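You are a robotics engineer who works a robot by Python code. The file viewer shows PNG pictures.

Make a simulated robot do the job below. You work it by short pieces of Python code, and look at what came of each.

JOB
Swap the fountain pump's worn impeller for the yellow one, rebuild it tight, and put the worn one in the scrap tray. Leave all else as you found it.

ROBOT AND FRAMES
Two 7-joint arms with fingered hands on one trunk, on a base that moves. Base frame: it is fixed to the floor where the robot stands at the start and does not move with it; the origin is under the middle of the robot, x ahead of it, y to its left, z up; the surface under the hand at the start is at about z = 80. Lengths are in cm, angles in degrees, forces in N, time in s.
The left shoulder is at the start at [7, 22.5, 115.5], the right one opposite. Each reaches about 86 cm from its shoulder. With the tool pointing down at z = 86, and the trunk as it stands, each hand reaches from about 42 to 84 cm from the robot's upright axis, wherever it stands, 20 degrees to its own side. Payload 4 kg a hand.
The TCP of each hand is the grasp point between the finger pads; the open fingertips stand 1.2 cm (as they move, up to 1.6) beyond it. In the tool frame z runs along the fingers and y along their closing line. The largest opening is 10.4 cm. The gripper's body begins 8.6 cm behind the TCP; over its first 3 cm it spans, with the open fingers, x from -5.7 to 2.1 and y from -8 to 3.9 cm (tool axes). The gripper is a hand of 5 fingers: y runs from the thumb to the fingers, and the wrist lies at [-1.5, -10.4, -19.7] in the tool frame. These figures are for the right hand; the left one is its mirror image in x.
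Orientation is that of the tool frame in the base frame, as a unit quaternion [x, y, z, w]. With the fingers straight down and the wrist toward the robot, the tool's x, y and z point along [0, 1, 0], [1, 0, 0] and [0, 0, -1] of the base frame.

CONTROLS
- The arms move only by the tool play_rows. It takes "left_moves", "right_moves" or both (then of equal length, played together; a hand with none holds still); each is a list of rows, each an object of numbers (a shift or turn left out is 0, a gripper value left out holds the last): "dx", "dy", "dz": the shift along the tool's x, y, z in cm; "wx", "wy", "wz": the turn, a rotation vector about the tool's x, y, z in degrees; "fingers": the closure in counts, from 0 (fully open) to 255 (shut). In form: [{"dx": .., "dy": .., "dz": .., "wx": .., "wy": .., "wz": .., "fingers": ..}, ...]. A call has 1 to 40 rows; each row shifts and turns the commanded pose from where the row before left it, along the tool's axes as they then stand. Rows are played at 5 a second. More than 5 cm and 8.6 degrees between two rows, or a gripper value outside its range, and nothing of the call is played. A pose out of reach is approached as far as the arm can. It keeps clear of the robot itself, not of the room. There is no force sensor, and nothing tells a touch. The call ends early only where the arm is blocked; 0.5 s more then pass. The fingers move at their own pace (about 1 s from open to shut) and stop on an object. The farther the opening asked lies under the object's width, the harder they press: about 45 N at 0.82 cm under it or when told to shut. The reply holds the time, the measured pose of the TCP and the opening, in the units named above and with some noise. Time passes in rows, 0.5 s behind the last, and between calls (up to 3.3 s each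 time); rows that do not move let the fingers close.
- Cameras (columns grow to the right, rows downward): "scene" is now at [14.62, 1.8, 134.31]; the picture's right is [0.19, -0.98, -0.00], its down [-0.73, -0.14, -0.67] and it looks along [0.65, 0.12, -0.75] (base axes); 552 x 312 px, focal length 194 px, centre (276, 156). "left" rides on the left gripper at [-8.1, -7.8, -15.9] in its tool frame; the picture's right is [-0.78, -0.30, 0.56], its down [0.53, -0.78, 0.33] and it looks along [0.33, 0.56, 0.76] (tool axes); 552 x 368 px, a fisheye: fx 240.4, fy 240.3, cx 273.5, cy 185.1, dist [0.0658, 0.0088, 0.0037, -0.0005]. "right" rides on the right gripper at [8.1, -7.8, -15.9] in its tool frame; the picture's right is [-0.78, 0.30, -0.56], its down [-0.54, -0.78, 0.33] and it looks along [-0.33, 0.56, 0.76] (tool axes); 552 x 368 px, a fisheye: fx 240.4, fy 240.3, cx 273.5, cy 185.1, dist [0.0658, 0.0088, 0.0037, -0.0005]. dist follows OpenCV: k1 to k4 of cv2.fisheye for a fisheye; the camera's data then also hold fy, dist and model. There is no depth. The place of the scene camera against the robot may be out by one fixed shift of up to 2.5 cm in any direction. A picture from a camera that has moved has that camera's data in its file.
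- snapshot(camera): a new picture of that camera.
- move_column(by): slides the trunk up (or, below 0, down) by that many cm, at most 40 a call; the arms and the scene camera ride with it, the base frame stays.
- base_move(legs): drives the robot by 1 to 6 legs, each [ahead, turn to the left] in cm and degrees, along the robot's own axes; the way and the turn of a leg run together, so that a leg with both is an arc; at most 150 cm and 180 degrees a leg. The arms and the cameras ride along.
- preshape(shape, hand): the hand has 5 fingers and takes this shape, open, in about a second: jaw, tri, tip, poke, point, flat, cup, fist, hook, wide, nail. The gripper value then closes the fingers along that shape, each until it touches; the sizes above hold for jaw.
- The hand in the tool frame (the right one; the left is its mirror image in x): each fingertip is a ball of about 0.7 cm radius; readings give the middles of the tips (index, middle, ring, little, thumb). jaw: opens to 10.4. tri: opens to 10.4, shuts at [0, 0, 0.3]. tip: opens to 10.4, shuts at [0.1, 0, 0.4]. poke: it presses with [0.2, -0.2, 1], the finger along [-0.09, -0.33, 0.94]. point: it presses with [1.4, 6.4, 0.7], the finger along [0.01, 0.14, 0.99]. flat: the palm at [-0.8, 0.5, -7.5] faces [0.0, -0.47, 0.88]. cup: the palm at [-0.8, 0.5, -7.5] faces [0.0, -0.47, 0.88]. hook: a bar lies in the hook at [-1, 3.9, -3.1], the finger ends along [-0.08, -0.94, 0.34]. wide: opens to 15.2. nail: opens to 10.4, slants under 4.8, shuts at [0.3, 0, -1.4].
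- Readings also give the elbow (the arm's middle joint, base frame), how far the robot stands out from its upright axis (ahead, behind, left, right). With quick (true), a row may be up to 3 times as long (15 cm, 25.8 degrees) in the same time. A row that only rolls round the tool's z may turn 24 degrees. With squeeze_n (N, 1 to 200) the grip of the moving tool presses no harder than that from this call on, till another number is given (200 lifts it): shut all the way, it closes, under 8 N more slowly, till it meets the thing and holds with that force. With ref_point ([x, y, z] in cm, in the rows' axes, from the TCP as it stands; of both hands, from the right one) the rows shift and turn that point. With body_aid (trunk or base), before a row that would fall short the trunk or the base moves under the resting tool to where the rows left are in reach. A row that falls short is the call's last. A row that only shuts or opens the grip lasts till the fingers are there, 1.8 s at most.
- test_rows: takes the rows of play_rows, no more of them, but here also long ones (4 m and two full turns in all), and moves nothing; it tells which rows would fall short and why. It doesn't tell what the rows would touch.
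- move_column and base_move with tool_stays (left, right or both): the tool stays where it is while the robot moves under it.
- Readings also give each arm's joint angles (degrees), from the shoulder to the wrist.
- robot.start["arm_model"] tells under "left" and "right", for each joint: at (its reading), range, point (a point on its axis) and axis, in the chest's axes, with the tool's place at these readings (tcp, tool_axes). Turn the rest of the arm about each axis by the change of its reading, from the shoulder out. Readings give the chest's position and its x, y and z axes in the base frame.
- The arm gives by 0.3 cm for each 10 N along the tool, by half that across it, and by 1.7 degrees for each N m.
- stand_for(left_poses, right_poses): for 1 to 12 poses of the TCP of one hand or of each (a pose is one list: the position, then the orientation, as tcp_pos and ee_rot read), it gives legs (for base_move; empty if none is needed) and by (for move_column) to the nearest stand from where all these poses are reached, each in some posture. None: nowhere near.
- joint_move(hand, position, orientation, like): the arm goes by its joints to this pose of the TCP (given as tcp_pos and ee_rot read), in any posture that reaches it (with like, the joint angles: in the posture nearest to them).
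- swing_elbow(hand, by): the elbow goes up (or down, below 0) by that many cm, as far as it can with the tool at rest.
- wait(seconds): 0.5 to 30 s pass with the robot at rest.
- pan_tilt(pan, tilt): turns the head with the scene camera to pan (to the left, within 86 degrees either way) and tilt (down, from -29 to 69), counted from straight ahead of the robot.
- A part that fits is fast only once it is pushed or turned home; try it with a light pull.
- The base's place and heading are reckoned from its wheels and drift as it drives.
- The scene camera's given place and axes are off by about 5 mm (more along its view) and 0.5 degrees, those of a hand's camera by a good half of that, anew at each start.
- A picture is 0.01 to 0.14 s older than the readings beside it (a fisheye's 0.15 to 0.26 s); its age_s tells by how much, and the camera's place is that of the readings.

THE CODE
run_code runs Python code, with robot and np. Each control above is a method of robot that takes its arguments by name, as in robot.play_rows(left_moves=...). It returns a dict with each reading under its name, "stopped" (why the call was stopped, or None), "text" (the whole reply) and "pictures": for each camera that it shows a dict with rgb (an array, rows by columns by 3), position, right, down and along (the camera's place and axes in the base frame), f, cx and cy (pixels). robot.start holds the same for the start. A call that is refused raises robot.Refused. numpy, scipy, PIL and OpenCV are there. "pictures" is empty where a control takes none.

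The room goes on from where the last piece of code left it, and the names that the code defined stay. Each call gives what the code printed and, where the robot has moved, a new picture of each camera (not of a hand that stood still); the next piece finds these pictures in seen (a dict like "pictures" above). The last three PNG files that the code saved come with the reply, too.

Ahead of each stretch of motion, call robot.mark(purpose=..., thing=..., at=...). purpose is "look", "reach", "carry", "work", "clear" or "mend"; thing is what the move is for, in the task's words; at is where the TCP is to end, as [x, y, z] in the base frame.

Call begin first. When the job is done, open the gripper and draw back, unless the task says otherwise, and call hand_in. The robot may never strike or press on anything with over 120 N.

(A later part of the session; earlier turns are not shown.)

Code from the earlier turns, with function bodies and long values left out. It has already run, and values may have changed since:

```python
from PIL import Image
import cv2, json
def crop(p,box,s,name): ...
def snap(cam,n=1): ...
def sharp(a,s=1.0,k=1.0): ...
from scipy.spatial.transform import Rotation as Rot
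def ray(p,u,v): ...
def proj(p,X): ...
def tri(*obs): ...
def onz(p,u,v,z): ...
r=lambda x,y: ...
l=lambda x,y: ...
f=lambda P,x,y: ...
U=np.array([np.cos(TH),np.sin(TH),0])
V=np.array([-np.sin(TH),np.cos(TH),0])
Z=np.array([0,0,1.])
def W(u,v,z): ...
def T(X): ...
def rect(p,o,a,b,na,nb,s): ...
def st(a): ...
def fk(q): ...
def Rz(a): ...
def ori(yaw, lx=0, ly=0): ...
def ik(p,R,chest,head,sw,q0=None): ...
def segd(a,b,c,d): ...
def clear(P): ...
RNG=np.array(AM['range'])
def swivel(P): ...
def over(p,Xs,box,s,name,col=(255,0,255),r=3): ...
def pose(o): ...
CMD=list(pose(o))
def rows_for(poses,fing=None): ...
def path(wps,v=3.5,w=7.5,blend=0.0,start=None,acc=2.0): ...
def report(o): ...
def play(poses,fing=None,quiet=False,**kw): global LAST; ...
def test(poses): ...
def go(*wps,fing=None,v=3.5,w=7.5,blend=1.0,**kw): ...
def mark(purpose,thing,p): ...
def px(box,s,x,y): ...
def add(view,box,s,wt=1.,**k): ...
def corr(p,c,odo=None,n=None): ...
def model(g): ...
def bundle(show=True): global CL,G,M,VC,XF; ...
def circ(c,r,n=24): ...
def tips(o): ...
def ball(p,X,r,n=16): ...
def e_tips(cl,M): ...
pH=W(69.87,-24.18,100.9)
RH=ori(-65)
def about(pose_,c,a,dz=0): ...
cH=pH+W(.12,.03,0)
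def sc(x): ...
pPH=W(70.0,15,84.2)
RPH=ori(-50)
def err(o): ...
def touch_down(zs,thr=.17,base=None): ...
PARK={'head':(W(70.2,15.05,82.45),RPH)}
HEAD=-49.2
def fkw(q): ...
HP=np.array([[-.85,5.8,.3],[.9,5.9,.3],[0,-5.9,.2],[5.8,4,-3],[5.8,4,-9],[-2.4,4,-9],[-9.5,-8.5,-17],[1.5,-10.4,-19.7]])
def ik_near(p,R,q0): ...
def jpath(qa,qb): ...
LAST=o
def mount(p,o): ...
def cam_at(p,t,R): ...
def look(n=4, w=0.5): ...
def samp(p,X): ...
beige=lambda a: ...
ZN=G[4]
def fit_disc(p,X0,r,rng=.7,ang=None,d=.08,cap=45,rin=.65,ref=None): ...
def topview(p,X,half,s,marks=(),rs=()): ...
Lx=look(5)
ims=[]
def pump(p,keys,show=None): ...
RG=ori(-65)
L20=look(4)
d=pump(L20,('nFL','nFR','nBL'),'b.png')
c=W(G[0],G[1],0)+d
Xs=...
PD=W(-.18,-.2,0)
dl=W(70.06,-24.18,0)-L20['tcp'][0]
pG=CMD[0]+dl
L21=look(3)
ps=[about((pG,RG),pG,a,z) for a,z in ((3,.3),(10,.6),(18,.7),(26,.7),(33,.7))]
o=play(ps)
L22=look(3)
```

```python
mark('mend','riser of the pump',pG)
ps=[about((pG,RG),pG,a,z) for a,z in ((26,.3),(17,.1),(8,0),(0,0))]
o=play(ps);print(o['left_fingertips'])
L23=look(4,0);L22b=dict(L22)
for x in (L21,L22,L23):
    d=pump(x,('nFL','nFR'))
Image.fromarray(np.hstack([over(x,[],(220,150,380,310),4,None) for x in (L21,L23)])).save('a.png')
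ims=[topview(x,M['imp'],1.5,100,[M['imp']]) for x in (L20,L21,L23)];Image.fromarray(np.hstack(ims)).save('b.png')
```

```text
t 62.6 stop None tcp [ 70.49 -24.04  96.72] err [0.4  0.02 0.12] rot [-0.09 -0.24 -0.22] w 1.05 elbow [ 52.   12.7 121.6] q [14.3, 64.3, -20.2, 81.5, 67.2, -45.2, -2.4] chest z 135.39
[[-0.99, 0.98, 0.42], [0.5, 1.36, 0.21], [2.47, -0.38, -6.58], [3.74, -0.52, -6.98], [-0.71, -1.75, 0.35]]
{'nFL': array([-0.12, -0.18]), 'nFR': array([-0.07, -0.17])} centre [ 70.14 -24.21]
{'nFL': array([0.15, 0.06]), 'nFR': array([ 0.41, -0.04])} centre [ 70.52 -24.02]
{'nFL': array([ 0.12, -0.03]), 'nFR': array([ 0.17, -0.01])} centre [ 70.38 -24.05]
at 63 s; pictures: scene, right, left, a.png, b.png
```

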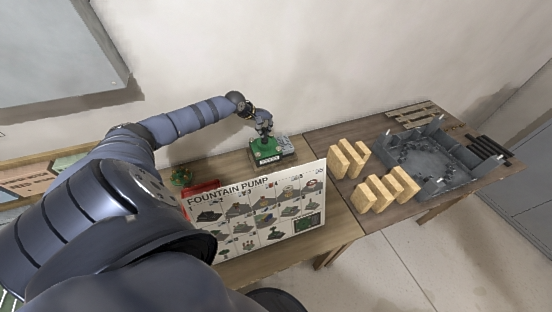

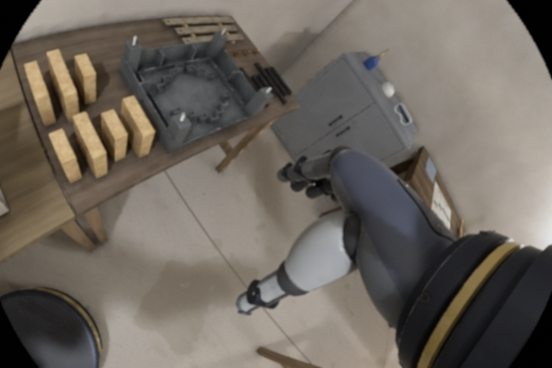

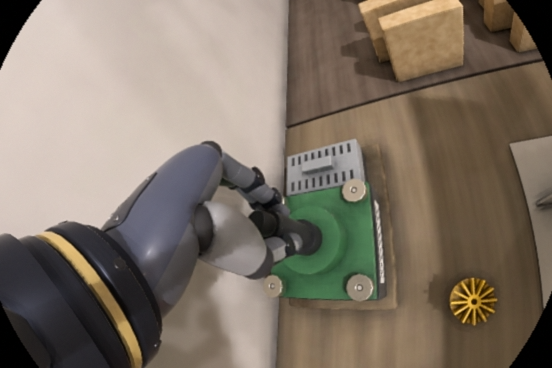

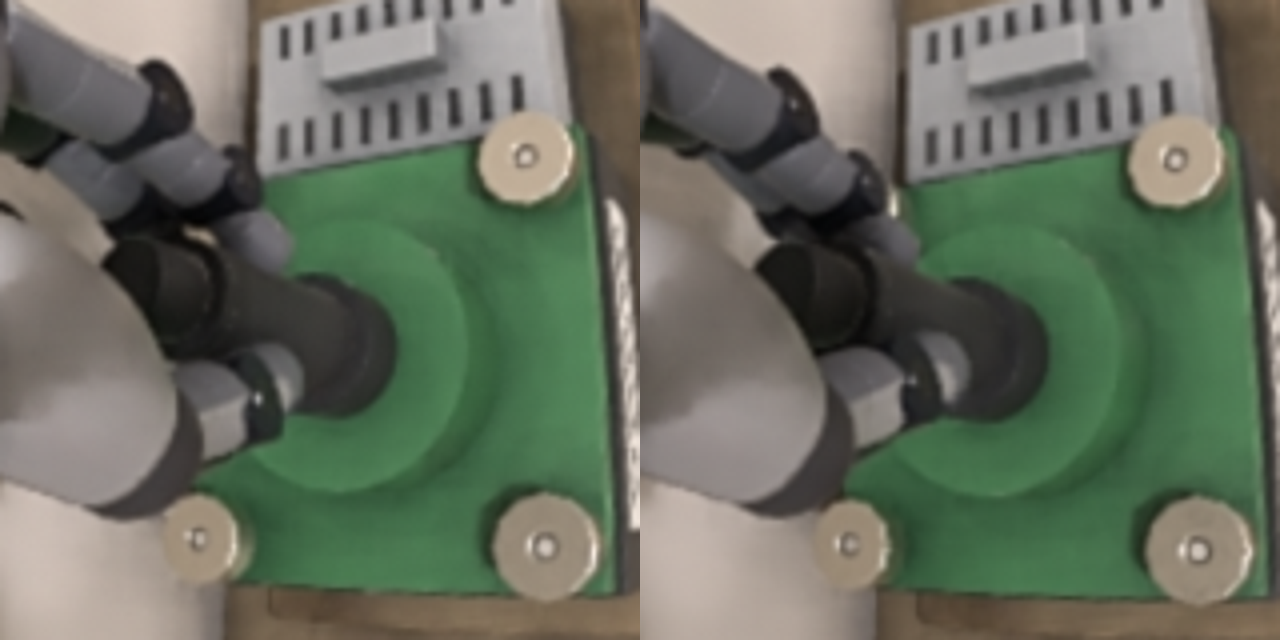

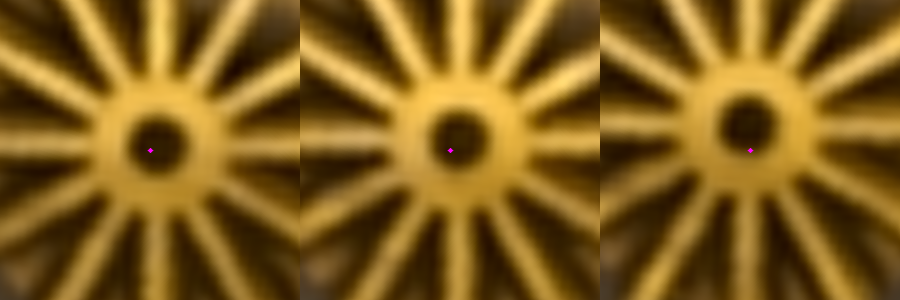

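```python
mark('mend','riser of the pump',pG)
o=play([(pG,RG)],160);print(o['left_fingertips'])
L24=look(3,0);d=pump(L24,('nFL','nFR'))
dl=W(G[0],G[1],0)+d+W(-.03,0,0)-L24['tcp'][0];dl[2]=0;print(T(dl))
if np.linalg.norm(dl)>.12: pG=pG+dl*.8
play([(pG,RG)],165,quiet=True)
o=play([(pG,RG)],255,squeeze_n=36);print(o['left_fingertips'])
mark('work','riser of the pump',pG+Z*1.1)
for z in (.85,1.15):
    o=play([(pG+Z*(z-.3),RG),(pG+Z*z,RG)]);print(o['left_fingertips'])
    if err(o)[2]>-.4: break
L25=look(3,0)
Image.fromarray(np.hstack([over(x,[],(220,150,380,310),4,None) for x in (L24,L25)])).save('a.png')
```

```text
t 64.1 stop None tcp [ 70.   -24.08  96.6 ] err [-0.08 -0.02  0.  ] rot [-0.01  0.11 -0.07] w 3.8 elbow [ 51.7  12.7 121.4] q [13.9, 64.4, -20.2, 81.8, 66.9, -45.0, -1.7] chest z 135.33
[[-0.8, 2.64, 0.44], [0.9, 2.64, 0.41], [2.48, -0.72, -5.63], [3.6, -0.88, -6.27], [-0.1, -2.72, 0.31]]
{'nFL': array([-0.21, -0.11]), 'nFR': array([-0.09, -0.12])} centre [ 70.09 -24.15]
[ 0.06 -0.07  0.  ]
t 66.3 stop None tcp [ 70.49 -23.69  96.57] err [ 0.4   0.36 -0.03] rot [ 0.17 -0.56  0.18] w 1.14 elbow [ 51.7  12.7 121.4] q [14.0, 64.4, -20.3, 81.6, 66.3, -45.1, -1.5] chest z 135.32
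[[-1.01, 1.26, 0.37], [1.03, 1.14, 0.29], [2.5, -0.73, -6.23], [3.56, -0.79, -6.82], [-0.45, -1.59, 0.27]]
t 67.2 stop None tcp [ 70.19 -23.75  96.63] err [ 0.11  0.3  -0.82] rot [0.34 0.03 0.14] w 1.09 elbow [ 52.   12.9 121.7] q [13.4, 65.0, -20.0, 82.5, 66.7, -45.3, -0.9] chest z 135.32
[[-0.87, 1.43, 0.43], [1.09, 1.19, 0.37], [2.55, -0.47, -6.47], [3.75, -0.54, -7.02], [-0.17, -1.46, 0.35]]
t 68.0 stop None tcp [ 70.11 -24.12  97.89] err [ 0.02 -0.07  0.14] rot [-0.22 -0.14  0.04] w 0.92 elbow [ 52.   12.8 121.7] q [14.1, 65.5, -19.6, 83.1, 67.3, -46.0, -0.9] chest z 135.3
[[-0.94, 0.44, 0.28], [0.86, 1.63, 0.51], [2.55, -0.29, -6.63], [3.74, -0.53, -7.05], [1.5, -1.18, 0.06]]
at 68 s; pictures: scene, left, a.png
```

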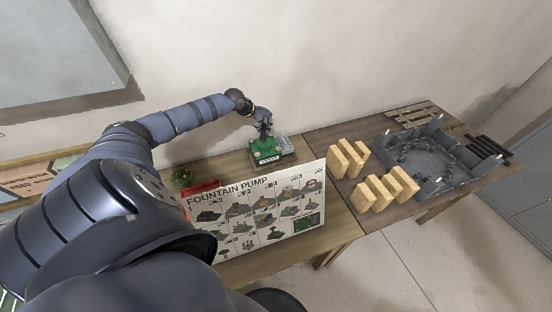

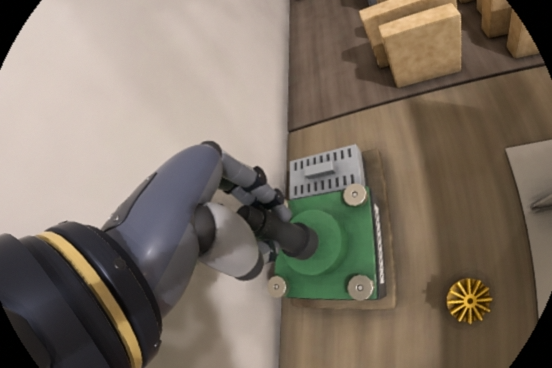

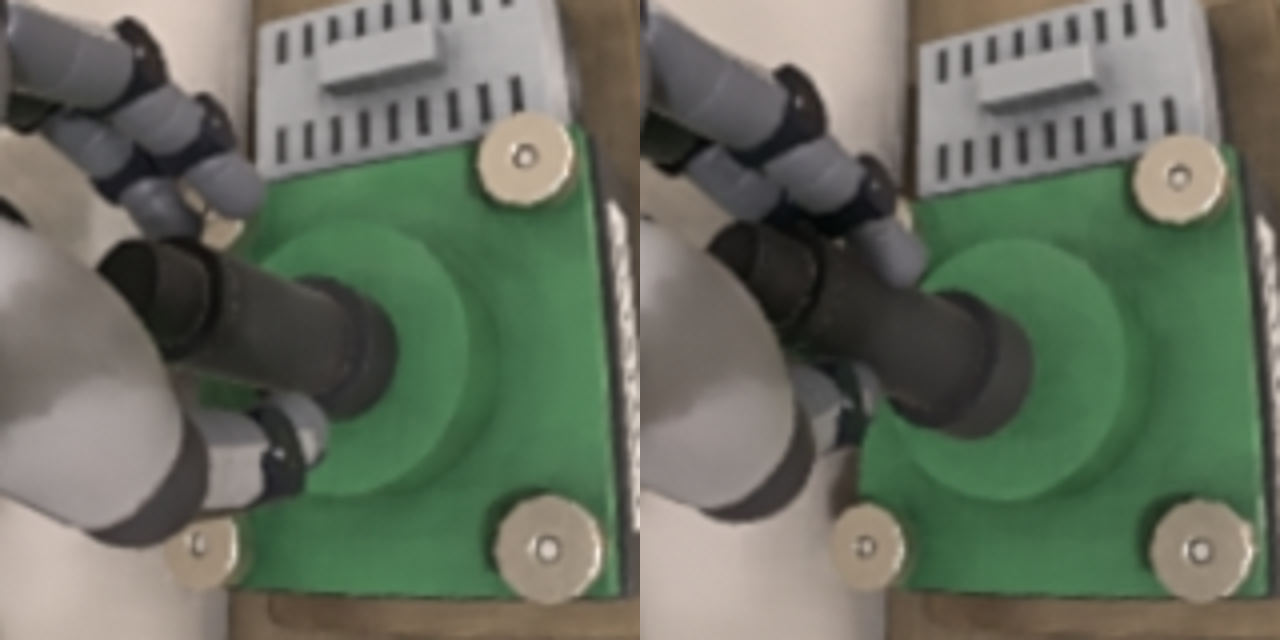

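```python
mark('work','riser of the pump',CMD[0])
o=play([tuple(CMD)],255,squeeze_n=8);print(o['left_fingertips'])
L26=look(4,0);C7=snap('scene',3)
Image.fromarray(np.hstack([over(x,[],(220,150,380,310),4,None) for x in (L25,L26)])).save('a.png')
crop(C7,(235,95,295,165),12,'b.png')
```

```text
t 68.7 stop None tcp [ 70.22 -24.05  97.88] err [0.13 0.01 0.13] rot [-0.33 -0.15 -0.07] w 1.25 elbow [ 52.   12.8 121.7] q [13.9, 65.6, -19.6, 83.2, 67.3, -46.0, -0.8] chest z 135.29
[[-1.01, 1.41, 0.39], [0.93, 1.24, 0.43], [2.55, -0.29, -6.63], [3.7, -0.5, -7.04], [-0.49, -1.69, 0.32]]
at 69 s; pictures: scene, left, a.png, b.png
```

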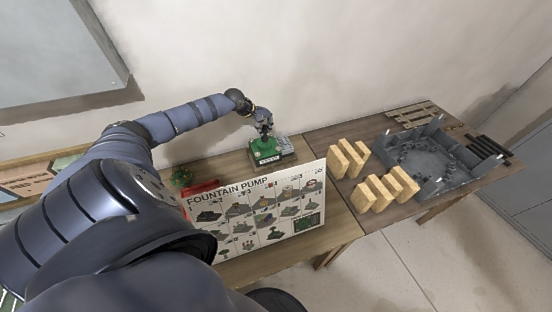

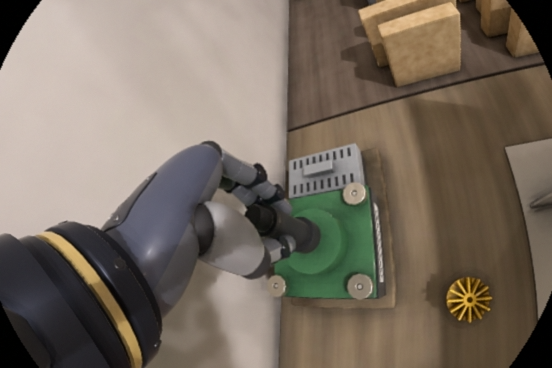

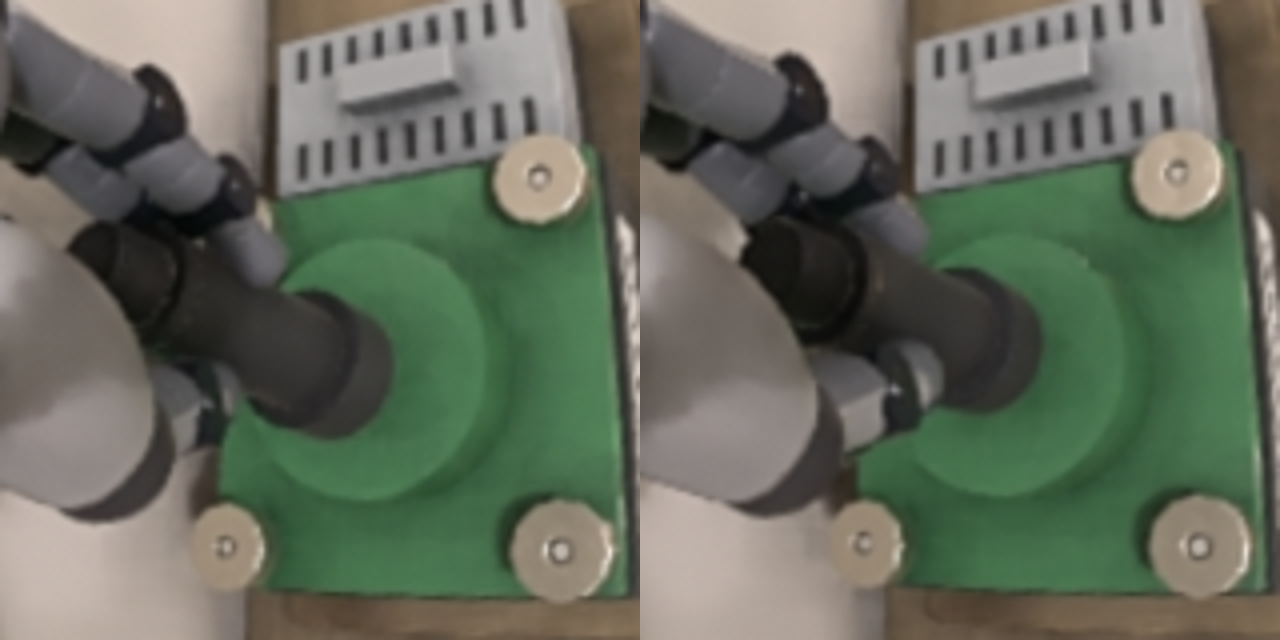

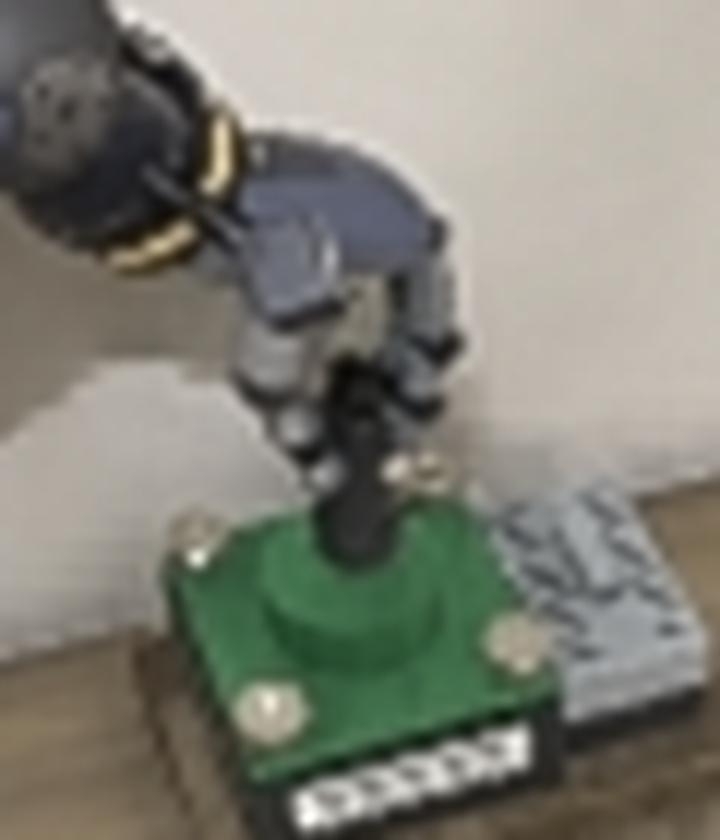

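```python
mark('carry','riser of the pump',pG+Z*4.5)
o=go((pG+Z*4.5,RG),v=1.5);print(o['left_fingertips'])
L27=look(4,0)
t,R=L27['tcp'];cz=t+R@np.array([-.05,-.05,0])
Xs=circ(cz+Z*3.1,.8,12)+circ(cz+Z*1.75,1.15,16)+circ(cz-Z*5.2,1.45,20)+circ(cz-Z*3.6,1.45,20)
over(L27,Xs,(220,150,380,310),6,'a.png',r=2)
def simulate(ps,q=None,every=3,Wt=np.ones(7)):
    q=np.array(LAST['left_joint angles'] if q is None else q,float);out=[]
    Rc=np.array(LAST['chest axes']).T;ch=np.array(LAST['chest position'])
    for n,(p,R) in enumerate(ps):
        pc=Rc.T@(p-ch);Rt=Rc.T@R
        def res(q): a,B,P=fk(q);return np.r_[pc-a,Rot.from_matrix(Rt@B.T).as_rotvec()*20]
        for it in range(12):
            e=res(q)
            if np.linalg.norm(e)<.02: break
            J=np.array([(e-res(q+np.eye(7)[i]*.01))/.01 for i in range(7)]).T*Wt
            dq=Wt*(J.T@np.linalg.solve(J@J.T+1e-4*np.eye(6),e));dq*=min(1,4/np.abs(dq).max())
            q=np.clip(q+dq,RNG[:,0],RNG[:,1])
        P=fkw(q)[2];out.append(clear(P))
        if every and (n%every==0 or n==len(ps)-1): print(T(p).round(1),'e',round(np.linalg.norm(res(q)),2),'clr',round(clear(P),1),'elbow',T(P[3]).round(0),q.round(0))
    return q,min(out)
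st_=about((pH,RH),cH,35,6)
old=path([(W(69.5,-14,107),ori(-35)),(W(69.5,12,93),ori(-48)),(pPH+Z*4,RPH),(pPH,RPH)],v=3.5,blend=1.2,start=list(st_))
simulate(old,[31.9,74.0,-35.4,97.9,46.2,-66.6,56.0])
print()
pPR=W(72,3.5,86.5)
ps=path([(W(70.5,-14,98),ori(-62)),(W(71.5,0,90),ori(-55)),(pPR,ori(-55))],v=3,blend=1.2)
simulate(ps)
```

```text
t 70.0 stop None tcp [ 70.1  -23.84 101.22] err [0.01 0.21 0.12] rot [ 0.01 -0.11 -0.07] w 1.35 elbow [ 52.4  13.8 123.8] q [14.3, 68.7, -18.1, 86.5, 68.8, -49.0, 1.1] chest z 135.29
[[-0.86, 1.21, 0.35], [0.9, 1.36, 0.38], [2.55, -0.29, -6.63], [3.69, -0.49, -7.0], [-0.09, -1.79, 0.28]]
[ 69.8 -22.6 106.9] e 0.0 clr 22.8 elbow [ 54.  14. 129.] [ 29.  78. -35. 100.  48. -63.  57.]
[ 69.5 -12.9 106.1] e 0.01 clr 26.6 elbow [ 52.  19. 141.] [ 17. 103. -46. 108.  55. -35.  64.]
[ 69.5  -4.2 101.7] e 0.0 clr 24.4 elbow [ 50.  21. 144.] [ 22. 109. -69. 106.  40. -14.  74.]
[69.5  4.6 97. ] e 0.0 clr 23.4 elbow [ 48.  25. 141.] [  47.  110. -101.   98.   23.   -0.   78.]
[69.7 12.6 91.6] e 0.02 clr 25.2 elbow [ 47.  27. 137.] [  73.  109. -133.   84.   23.   14.   67.]
[70.  15.  84.2] e 15.86 clr 25.9 elbow [ 48.  26. 133.] [  97.  106. -147.   71.   35.   23.   53.]

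[ 70.1 -22.7 100.7] e 0.0 clr 19.2 elbow [ 53.  15. 124.] [ 11.  70. -17.  87.  70. -47.   1.]
[ 70.5 -14.5  98. ] e 0.0 clr 25.5 elbow [ 53.  17. 135.] [-23.  91. -11.  90.  90. -19.   2.]
[71.  -6.9 94. ] e 0.01 clr 24.1 elbow [ 53.  18. 137.] [  5.  95. -55.  88. 132.  -5. -36.]
[71.6  0.3 89.4] e 4.83 clr 22.7 elbow [ 51.  21. 133.] [  94.   96. -146.   81.  164.   -8.  -87.]
[72.   3.5 86.5] e 13.91 clr 24.5 elbow [ 49.  24. 131.] [ 111.  103. -147.   78.  164.  -11.  -83.]
at 70 s; pictures: scene, left, a.png
```

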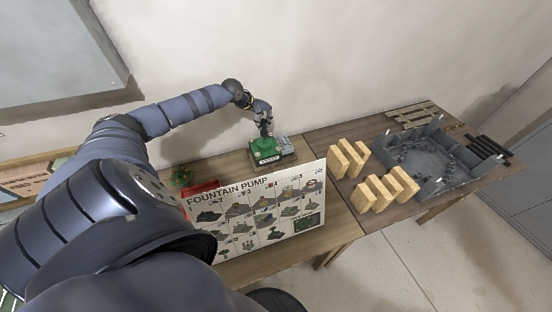

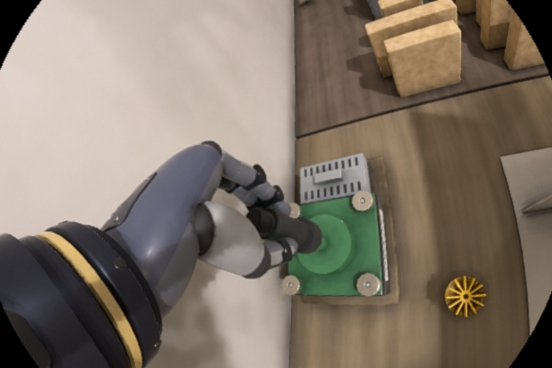

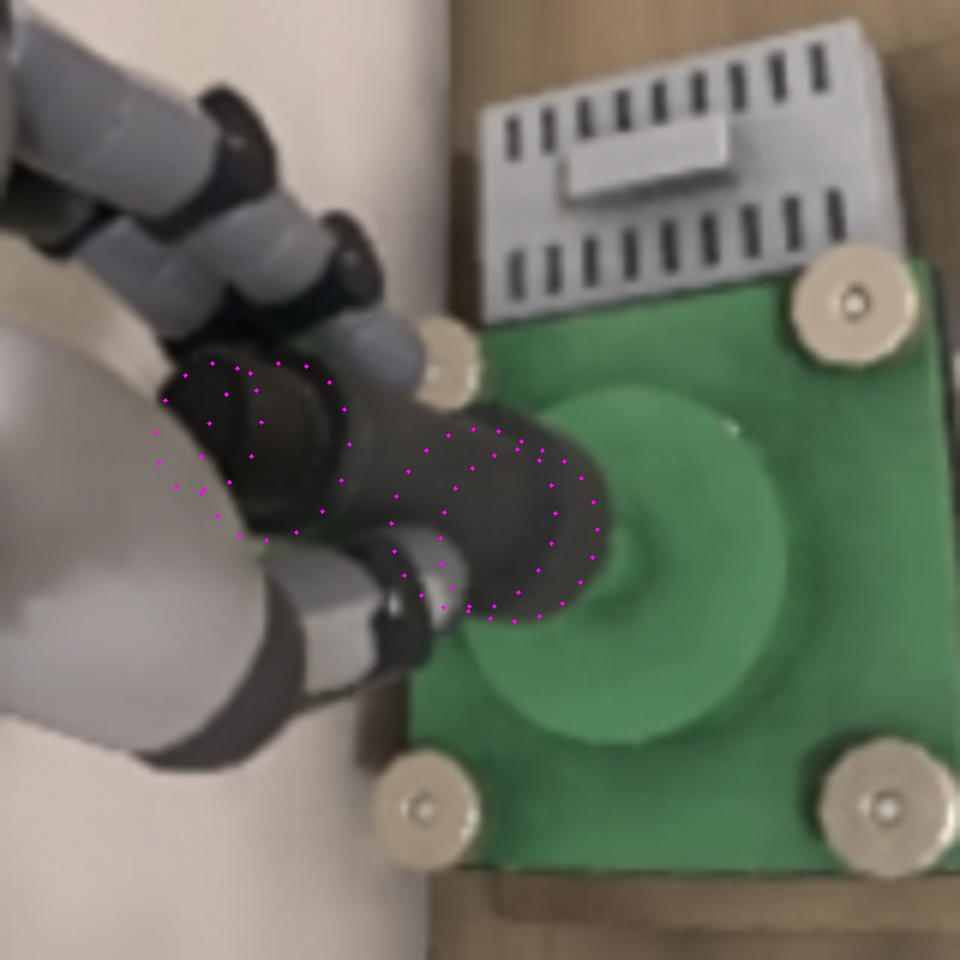

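```python
ch=np.array(LAST['chest position']);qa=np.array(LAST['left_joint angles'])
print('swivel now',swivel(fk(qa)[2]))
for sw in (-25,-40):
    q1,e,P=ik(CMD[0],CMD[1],ch,HEAD,sw,qa);print('sw',sw,q1.round(0),T(P[3]).round(0),round(clear(P),1))
    simulate(ps,q1)
def jshow(qa,qb,n=9):
    for t in np.linspace(0,1,n):
        a,B,P=fkw(qa+(qb-qa)*t);H=T(HP@B.T+a);print(round(t,2),T(a).round(1),'tilt',np.degrees(np.arccos(-B[2,2])).round(0),'max u',H[:,0].max().round(1),'clr',round(clear(P),1),T(P[3]).round(0))
for yaw,sw in ((-40,-10),(-55,-15)):
    qb,e,P=ik(W(71.5,3.5,89),ori(yaw),ch,HEAD,sw,np.array([-30,38,30,70,75,-28,-35.]));print(yaw,sw,qb.round(0),e)
    jshow(qa,qb)
```

```text
swivel now -12.068491124640335
sw -25 [ 11.  60.  -6.  86.  63. -57.  -4.] [ 51.  13. 119.] 14.6
[ 70.1 -22.7 100.7] e 0.0 clr 15.2 elbow [ 51.  14. 120.] [  7.  62.  -3.  87.  64. -56.  -4.]
[ 70.5 -14.5  98. ] e 0.0 clr 17.7 elbow [ 49.  20. 121.] [-19.  64.  15.  90.  70. -48.  -7.]
[71.  -6.9 94. ] e 0.0 clr 16.8 elbow [ 45.  24. 120.] [-33.  58.  26.  88.  73. -44. -16.]
[71.6  0.3 89.4] e 0.01 clr 16.7 elbow [ 42.  26. 119.] [-37.  51.  31.  81.  80. -40. -30.]
[72.   3.5 86.5] e 0.0 clr 16.5 elbow [ 41.  25. 117.] [-35.  49.  31.  74.  85. -40. -41.]
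sw -40 [ 11.  50.   6.  86.  55. -66. -10.] [ 49.  10. 115.] 9.8
[ 70.1 -22.7 100.7] e 0.0 clr 10.0 elbow [ 48.  12. 115.] [  8.  51.   8.  87.  56. -66. -10.]
[ 70.5 -14.5  98. ] e 0.02 clr 11.9 elbow [ 45.  18. 115.] [-11.  51.  22.  90.  60. -61. -15.]
[71.  -6.9 94. ] e 0.0 clr 12.5 elbow [ 42.  21. 114.] [-22.  46.  33.  88.  64. -57. -23.]
[71.6  0.3 89.4] e 0.0 clr 13.4 elbow [ 39.  23. 114.] [-28.  42.  38.  81.  69. -52. -35.]
[72.   3.5 86.5] e 0.0 clr 13.8 elbow [ 39.  23. 113.] [-27.  41.  39.  74.  74. -50. -44.]
-40 -10 [-42.  48.  34.  86.  64. -37.  -7.] 3.252406535609738e-11
0.0 [ 69.9 -23.9 101.1] tilt 0.0 max u 76.9 clr 18.5 [ 53.  14. 124.]
0.12 [ 69.5 -22.9  99. ] tilt 2.0 max u 76.6 clr 17.2 [ 52.  15. 122.]
0.25 [ 69.2 -21.3  96.9] tilt 4.0 max u 76.6 clr 16.1 [ 50.  16. 120.]
0.38 [ 69.2 -18.9  95. ] tilt 5.0 max u 76.8 clr 15.0 [ 49.  17. 119.]
0.5 [ 69.4 -15.9  93.1] tilt 5.0 max u 77.0 clr 14.1 [ 47.  19. 118.]
0.62 [ 69.8 -12.1  91.5] tilt 5.0 max u 77.4 clr 13.7 [ 45.  21. 118.]
0.75 [70.4 -7.6 90.1] tilt 4.0 max u 77.8 clr 13.9 [ 44.  23. 117.]
0.88 [70.9 -2.4 89.3] tilt 3.0 max u 78.1 clr 14.8 [ 42.  25. 118.]
code44:9: RuntimeWarning: invalid value encountered in arccos
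  a,B,P=fkw(qa+(qb-qa)*t);H=T(HP@B.T+a);print(round(t,2),T(a).round(1),'tilt',np.degrees(np.arccos(-B[2,2])).round(0),'max u',H[:,0].max().round(1),'clr',round(clear(P),1),T(P[3]).round(0))
1.0 [71.5  3.5 89. ] tilt nan max u 78.3 clr 16.3 [ 40.  27. 118.]
-55 -15 [-37.  47.  36.  79.  81. -44. -37.] 3.6306313654846917e-13
0.0 [ 69.9 -23.9 101.1] tilt 0.0 max u 76.9 clr 18.5 [ 53.  14. 124.]
0.12 [ 69.5 -22.8  99.2] tilt 2.0 max u 76.7 clr 17.1 [ 52.  14. 122.]
0.25 [ 69.4 -21.1  97.3] tilt 3.0 max u 76.7 clr 16.0 [ 50.  15. 120.]
0.38 [ 69.5 -18.8  95.5] tilt 4.0 max u 76.9 clr 15.1 [ 49.  17. 119.]
0.5 [ 69.7 -15.8  93.7] tilt 5.0 max u 77.2 clr 14.3 [ 47.  18. 118.]
0.62 [ 70.1 -12.1  92. ] tilt 5.0 max u 77.6 clr 13.9 [ 46.  20. 117.]
0.75 [70.6 -7.6 90.6] tilt 4.0 max u 78.0 clr 14.2 [ 44.  22. 117.]
0.88 [71.1 -2.4 89.5] tilt 2.0 max u 78.4 clr 15.1 [ 42.  24. 117.]
1.0 [71.5  3.5 89. ] tilt nan max u 78.5 clr 16.8 [ 40.  26. 117.]
at 70 s; pictures: none, as the robot has not moved
```

```python
mark('carry','riser of the pump',pPR)
o=robot.swing_elbow(hand='left',by=-6);LAST=o;report(o)
ps=path([(W(70.5,-14,98.5),ori(-62)),(W(71.5,0,90),ori(-55)),(pPR,ori(-55))],v=3,blend=1.2)
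q,mc=simulate(ps,every=0);print(q.round(0),mc,test(ps))
assert mc>10 and q[2]>0
o=play(ps[:5]);o=play(ps[5:]) if LAST['left_joint angles'][1]<75 else o
print(o['left_fingertips'])
L28=look(3,0);crop(L28,(150,50,500,368),3,'a.png')
```

```text
t 71.0 stop None tcp [ 70.13 -23.86 101.2 ] err [0.04 0.19 0.1 ] rot [-0.11 -0.01  0.14] w 1.35 elbow [ 50.4  12.4 118.3] q [10.2, 57.9, -1.9, 86.3, 60.8, -59.5, -5.2] chest z 135.32
[-33.  46.  33.  74.  82. -43. -42.] 13.877734084539004 every row is in reach
left fingertips at the last pose, as now bent (base frame): [[69.6, 18.7, 86.1], [70.8, 19.9, 86.1], [70.6, 22.3, 93.1], [71.3, 23.3, 93.5], [67.9, 21.5, 86.2]]
t 72.5 stop None tcp [ 70.86 -11.82  97.37] err [ 0.2  -0.03  0.26] rot [0.21 0.14 0.08] w 1.43 elbow [ 46.6  21.2 119.4] q [-22.6, 58.6, 22.9, 90.6, 68.3, -51.3, -11.9] chest z 135.31
t 74.4 stop None tcp [72.1   3.71 86.42] err [ 0.1   0.21 -0.08] rot [0.   0.   0.17] w 1.44 elbow [ 40.1  24.2 115.6] q [-32.5, 45.7, 33.8, 73.8, 81.1, -43.5, -42.1] chest z 135.26
[[-0.76, 1.33, 0.38], [0.85, 1.38, 0.42], [2.55, -0.29, -6.63], [3.69, -0.49, -7.0], [0.0, -1.74, 0.33]]
at 74 s; pictures: scene, left, a.png
```

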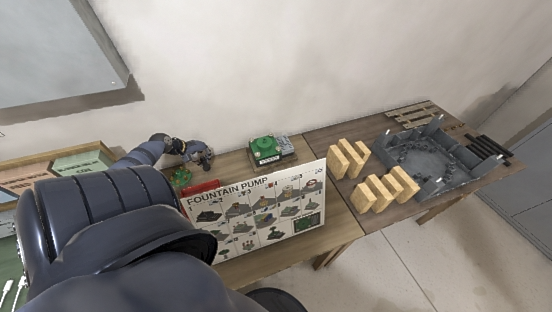

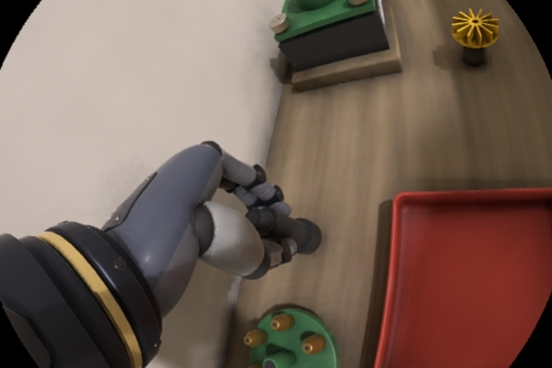

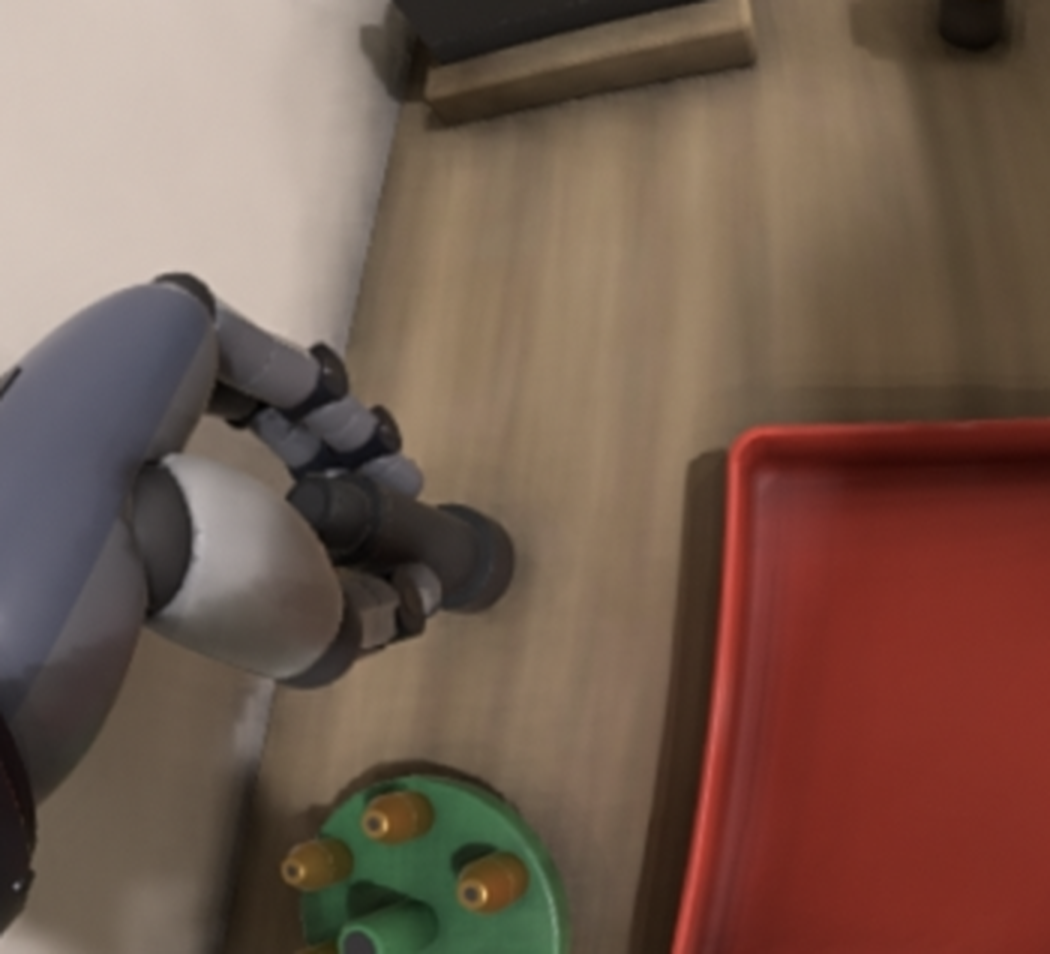

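```python
p=W(72,3.5,85.05)
mark('carry','riser of the pump',p)
o=go((p,ori(-55)),v=.7);print(o['left_fingertips'])
L29=look(3,0)
Image.fromarray(np.hstack([over(x,[],(230,170,350,290),5,None) for x in (L28,L29)])).save('a.png')
```

```text
t 75.6 stop None tcp [72.08  3.35 85.23] err [ 0.08 -0.15  0.18] rot [ 0.02 -0.11  0.17] w 1.4 elbow [ 40.2  24.  115.3] q [-30.4, 45.1, 32.0, 71.6, 81.0, -42.7, -43.7] chest z 135.27
[[-0.76, 1.33, 0.38], [0.85, 1.38, 0.42], [2.55, -0.29, -6.63], [3.69, -0.49, -7.0], [0.0, -1.74, 0.33]]
at 76 s; pictures: scene, left, a.png
```

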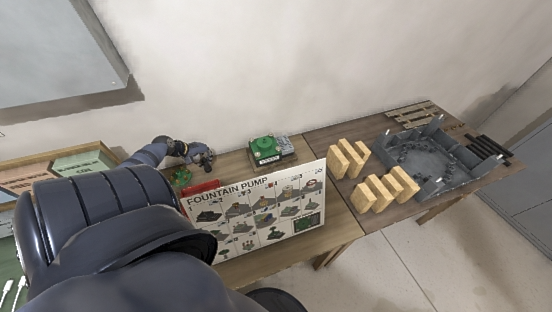

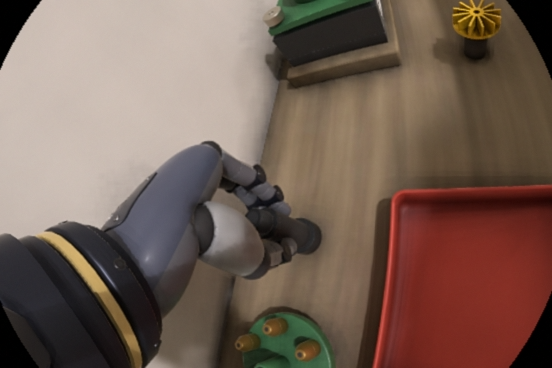

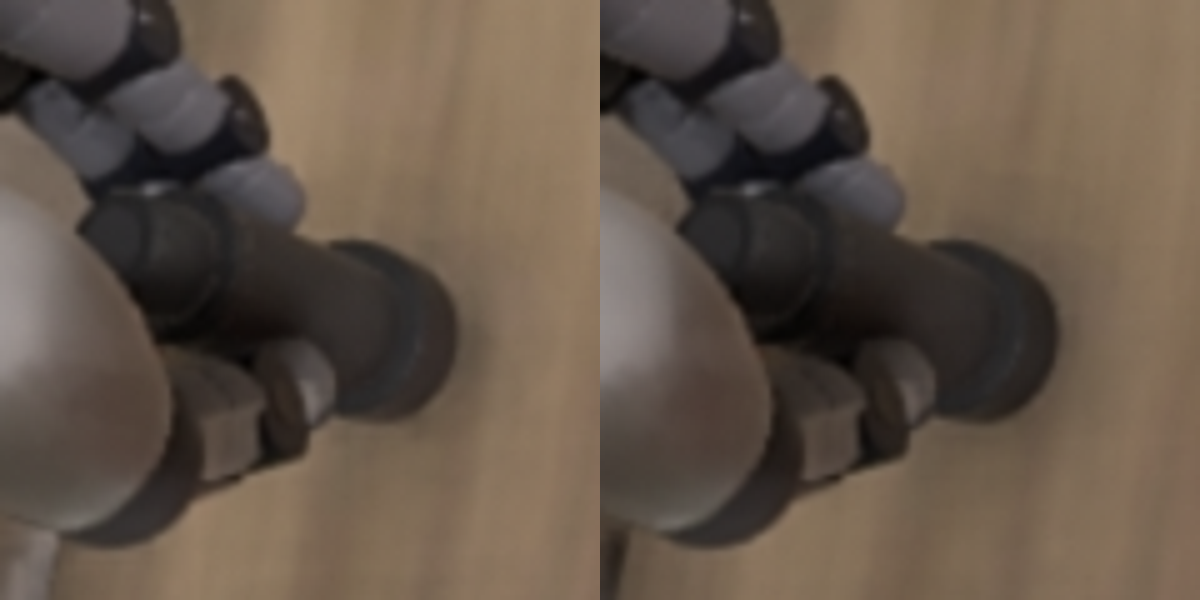

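```python
o=play([(W(72,3.5,84.75),ori(-55))]);print(o['left_fingertips'])
L30=look(3,0)
Image.fromarray(np.hstack([over(x,[],(230,170,350,290),5,None) for x in (L29,L30)])).save('a.png')
```

```text
t 76.0 stop None tcp [72.02  3.36 85.01] err [ 0.02 -0.14  0.26] rot [ 0.06 -0.34  0.17] w 1.41 elbow [ 40.   23.9 115. ] q [-30.3, 44.9, 31.9, 71.5, 81.0, -42.5, -43.9] chest z 135.31
[[-0.83, 1.23, 0.41], [0.92, 1.35, 0.35], [2.55, -0.29, -6.63], [3.69, -0.49, -7.0], [0.0, -1.74, 0.33]]
at 76 s; pictures: scene, a.png
```

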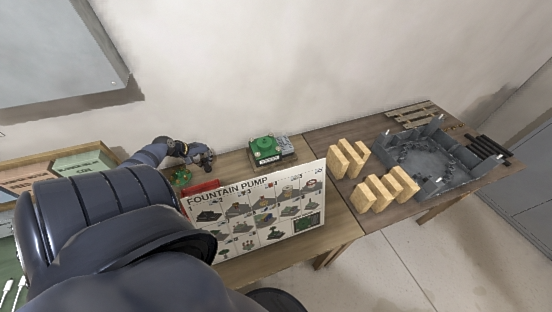

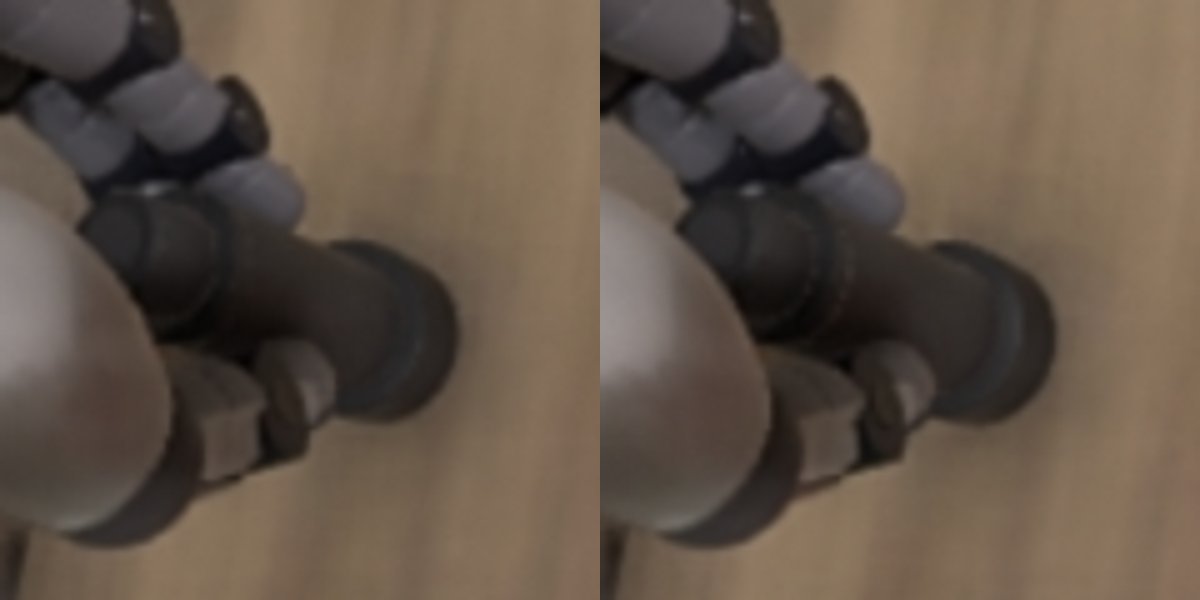

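```python
mark('clear','riser of the pump',W(72,3.5,92))
o=play([tuple(CMD)],140);print(o['left_fingertips'])
L31=look(6,0);PARK['riser']=(pose(o)[0],ori(-55))
k='nBL';X=M[k]+PD
Xs=circ(X,1.27,16)+circ(X-Z*1.0,1.27,16)+[X-Z*1.95]
a=over(L28,Xs,(255,0,315,50),11,None,r=2);b=over(L28,[],(255,0,315,50),11,None,r=2)
Image.fromarray(np.hstack([a,b])).save('a.png')
crop(L31,(230,170,350,290),5,'b.png')
crop(L28,(440,0,510,75),10,'c.png')
```

```text
t 77.7 stop None tcp [72.02  3.42 84.84] err [ 0.02 -0.08  0.09] rot [0.11 0.02 0.27] w 4.69 elbow [ 40.1  23.5 114.9] q [-30.1, 44.8, 31.7, 71.2, 81.0, -42.5, -44.2] chest z 135.23
[[-0.91, 3.0, 0.37], [0.79, 3.02, 0.49], [2.53, -0.67, -5.53], [3.68, -0.72, -6.17], [-0.03, -3.16, 0.32]]
at 78 s; pictures: scene, left, a.png, b.png, c.png
```

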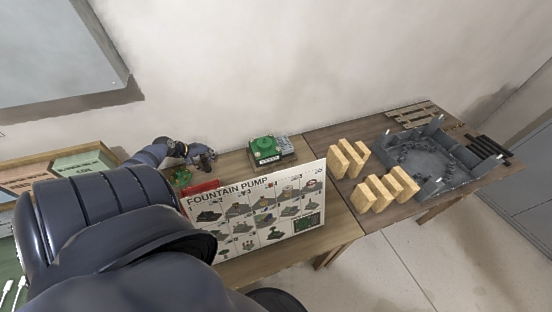

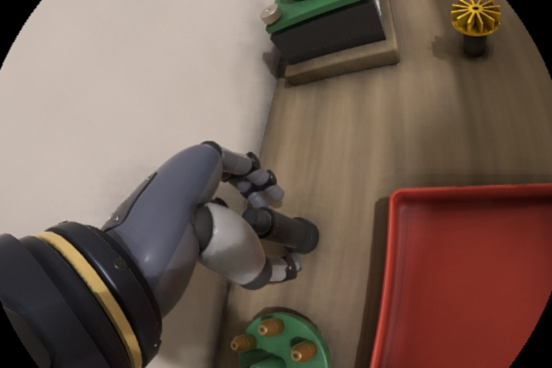

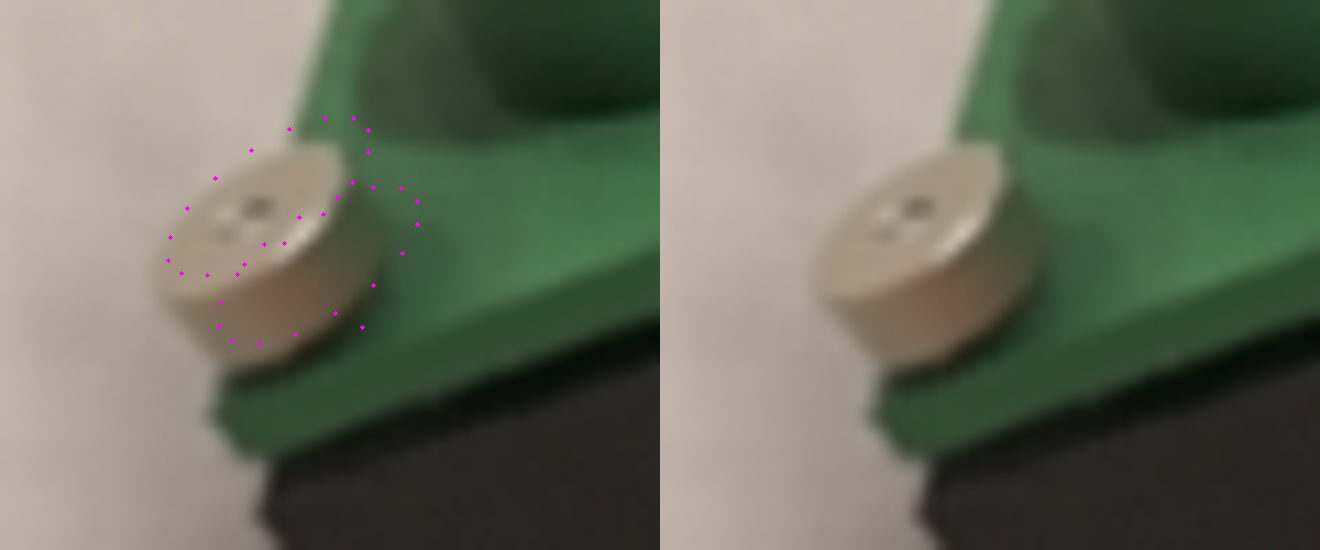

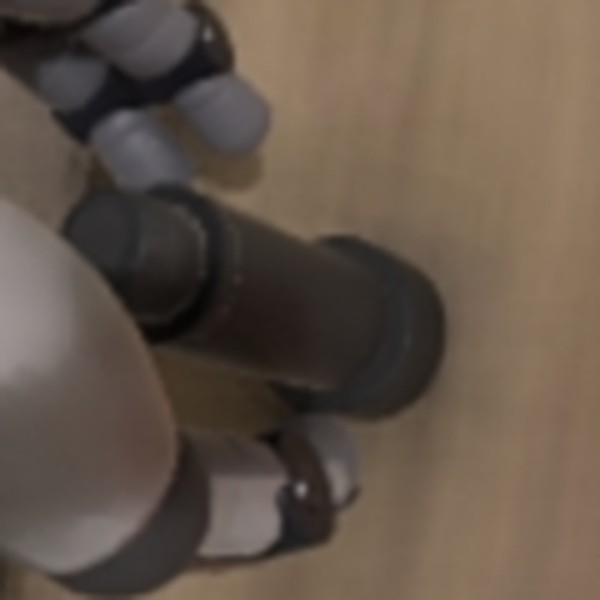

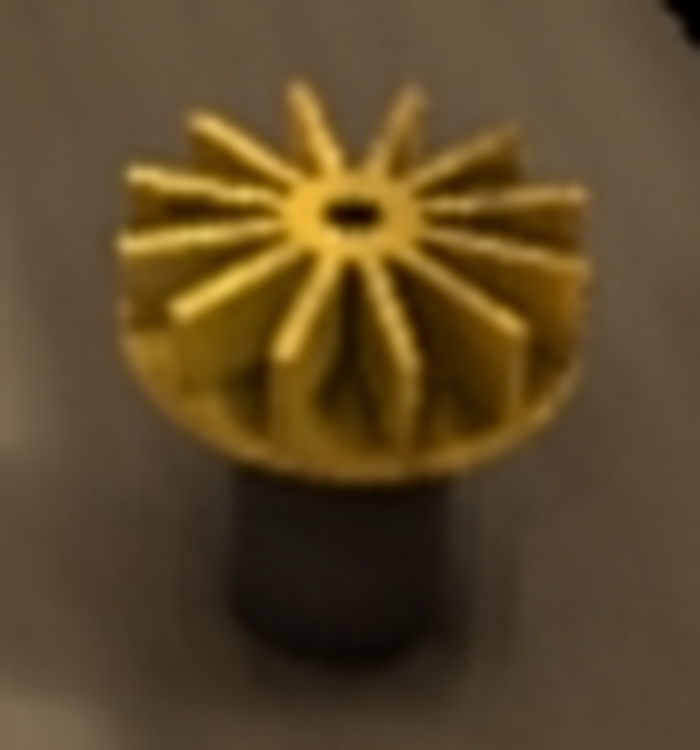

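```python
NZ=90.1
def npos(k,z=NZ): X=(M[k]+PD).copy();X[2]=z;return X
PD=W(-.15,-.15,0)
ps=path([(W(72,3.5,91.5),ori(-55)),(W(67,-12,96),ori(-85)),(npos('nFL',93),ori(-100))],v=3.5,blend=1.2)
q,mc=simulate(ps);print(mc)
q0=q
for k in ('nFL','nFR','nBL','nBR'):
    print(k)
    a=path([(npos(k),ori(-100))],start=list(ps[-1]));q,mc=simulate(a,q0,every=0)
    simulate([(npos(k),ori(y)) for y in range(-100,51,10)],q,every=3)
```

```text
[72.   3.5 86.3] e 0.0 clr 15.5 elbow [ 40.  25. 116.] [-32.  46.  34.  74.  81. -43. -42.]
[70.7 -0.5 92.7] e 0.0 clr 17.0 elbow [ 41.  26. 118.] [-37.  50.  37.  85.  81. -49. -37.]
[67.9 -9.3 95.1] e 0.0 clr 16.3 elbow [ 45.  23. 119.] [-28.  57.  26.  88.  85. -54. -42.]
[ 65.6 -18.   93.6] e 0.02 clr 13.5 elbow [ 49.  16. 118.] [ -3.  58.   2.  80.  87. -59. -53.]
[ 65.2 -19.5  93. ] e 0.0 clr 12.4 elbow [ 49.  14. 117.] [  2.  56.  -1.  78.  87. -61. -56.]
12.43102624773954
nFL
[ 65.2 -19.5  90.1] e 0.0 clr 10.9 elbow [ 48.  13. 116.] [  3.  53.  -3.  74.  86. -59. -60.]
[ 65.2 -19.5  90.1] e 0.0 clr 10.4 elbow [ 46.  17. 115.] [ -7.  53.   1.  87.  62. -46. -14.]
[ 65.2 -19.5  90.1] e 0.0 clr 4.6 elbow [ 42.  15. 110.] [ -7.  41.   7.  96.  26. -57.  26.]
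[ 65.2 -19.5  90.1] e 0.0 clr 1.4 elbow [ 39.  10. 107.] [ -0.  29.   8.  97.   1. -75.  51.]
[ 65.2 -19.5  90.1] e 0.0 clr 2.2 elbow [ 37.   3. 105.] [  9.  21.   8.  90. -16. -91.  71.]
[ 65.2 -19.5  90.1] e 0.0 clr 1.7 elbow [ 37.  -3. 106.] [  20.   15.   11.   78.  -28. -104.   91.]
nFR
[ 65.4 -29.   90.1] e 0.0 clr 8.9 elbow [ 49.   4. 114.] [ 24.  45. -14.  62.  77. -61. -57.]
[ 65.4 -29.   90.1] e 0.0 clr 6.9 elbow [ 47.   8. 113.] [ 14.  45. -12.  77.  53. -50. -11.]
[ 65.4 -29.   90.1] e 0.0 clr 2.4 elbow [ 44.   6. 110.] [ 12.  37.  -7.  84.  20. -60.  29.]
[ 65.4 -29.   90.1] e 0.0 clr 1.1 elbow [ 41.   2. 107.] [ 16.  26.  -5.  83.  -3. -76.  55.]
[ 65.4 -29.   90.1] e 0.0 clr 0.8 elbow [ 39.  -5. 108.] [ 25.  18.  -3.  73. -19. -90.  78.]
[ 65.4 -29.   90.1] e 0.0 clr 1.8 elbow [ 39. -11. 110.] [  36.   13.    1.   55.  -27. -101.  100.]
nBL
[ 74.8 -19.3  90.1] e 0.01 clr 12.6 elbow [ 51.   4. 118.] [ 31.  49.  -9.  37.  86. -69. -82.]
[ 74.8 -19.3  90.1] e 0.0 clr 11.0 elbow [ 49.  11. 116.] [ 12.  53.  -6.  61.  75. -48. -36.]
[ 74.8 -19.3  90.1] e 0.0 clr 9.5 elbow [ 48.  12. 115.] [  6.  51.  -4.  74.  41. -47.  17.]
[ 74.8 -19.3  90.1] e 0.01 clr 4.9 elbow [ 46.   8. 111.] [ 10.  42.  -1.  77.  13. -64.  51.]
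[ 74.8 -19.3  90.1] e 0.0 clr 3.3 elbow [ 45.   2. 110.] [ 20.  34.  -1.  70.  -4. -82.  74.]
[ 74.8 -19.3  90.1] e 0.0 clr 4.7 elbow [ 45.  -4. 112.] [ 33.  28.   0.  53. -14. -94.  95.]
nBR
[ 74.9 -28.9  90.1] e 0.49 clr 15.9 elbow [ 51.  -7. 122.] [ 55.  38. -17.  10.  77. -64. -89.]
[ 74.9 -28.9  90.1] e 0.01 clr 10.8 elbow [ 50.   2. 116.] [ 32.  44. -17.  48.  67. -49. -35.]
[ 74.9 -28.9  90.1] e 0.0 clr 8.9 elbow [ 49.   3. 114.] [ 27.  43. -17.  61.  35. -49.  19.]
[ 74.9 -28.9  90.1] e 0.01 clr 6.6 elbow [ 47.  -0. 113.] [ 29.  36. -15.  61.   9. -64.  54.]
[ 74.9 -28.9  90.1] e 0.0 clr 6.5 elbow [ 46.  -7. 114.] [ 39.  28. -14.  49.  -6. -78.  79.]
[ 74.9 -28.9  90.1] e 0.31 clr 14.2 elbow [ 46. -17. 123.] [ 63.  19. -15.   6. -15. -75. 105.]
at 78 s; pictures: none, as the robot has not moved
```

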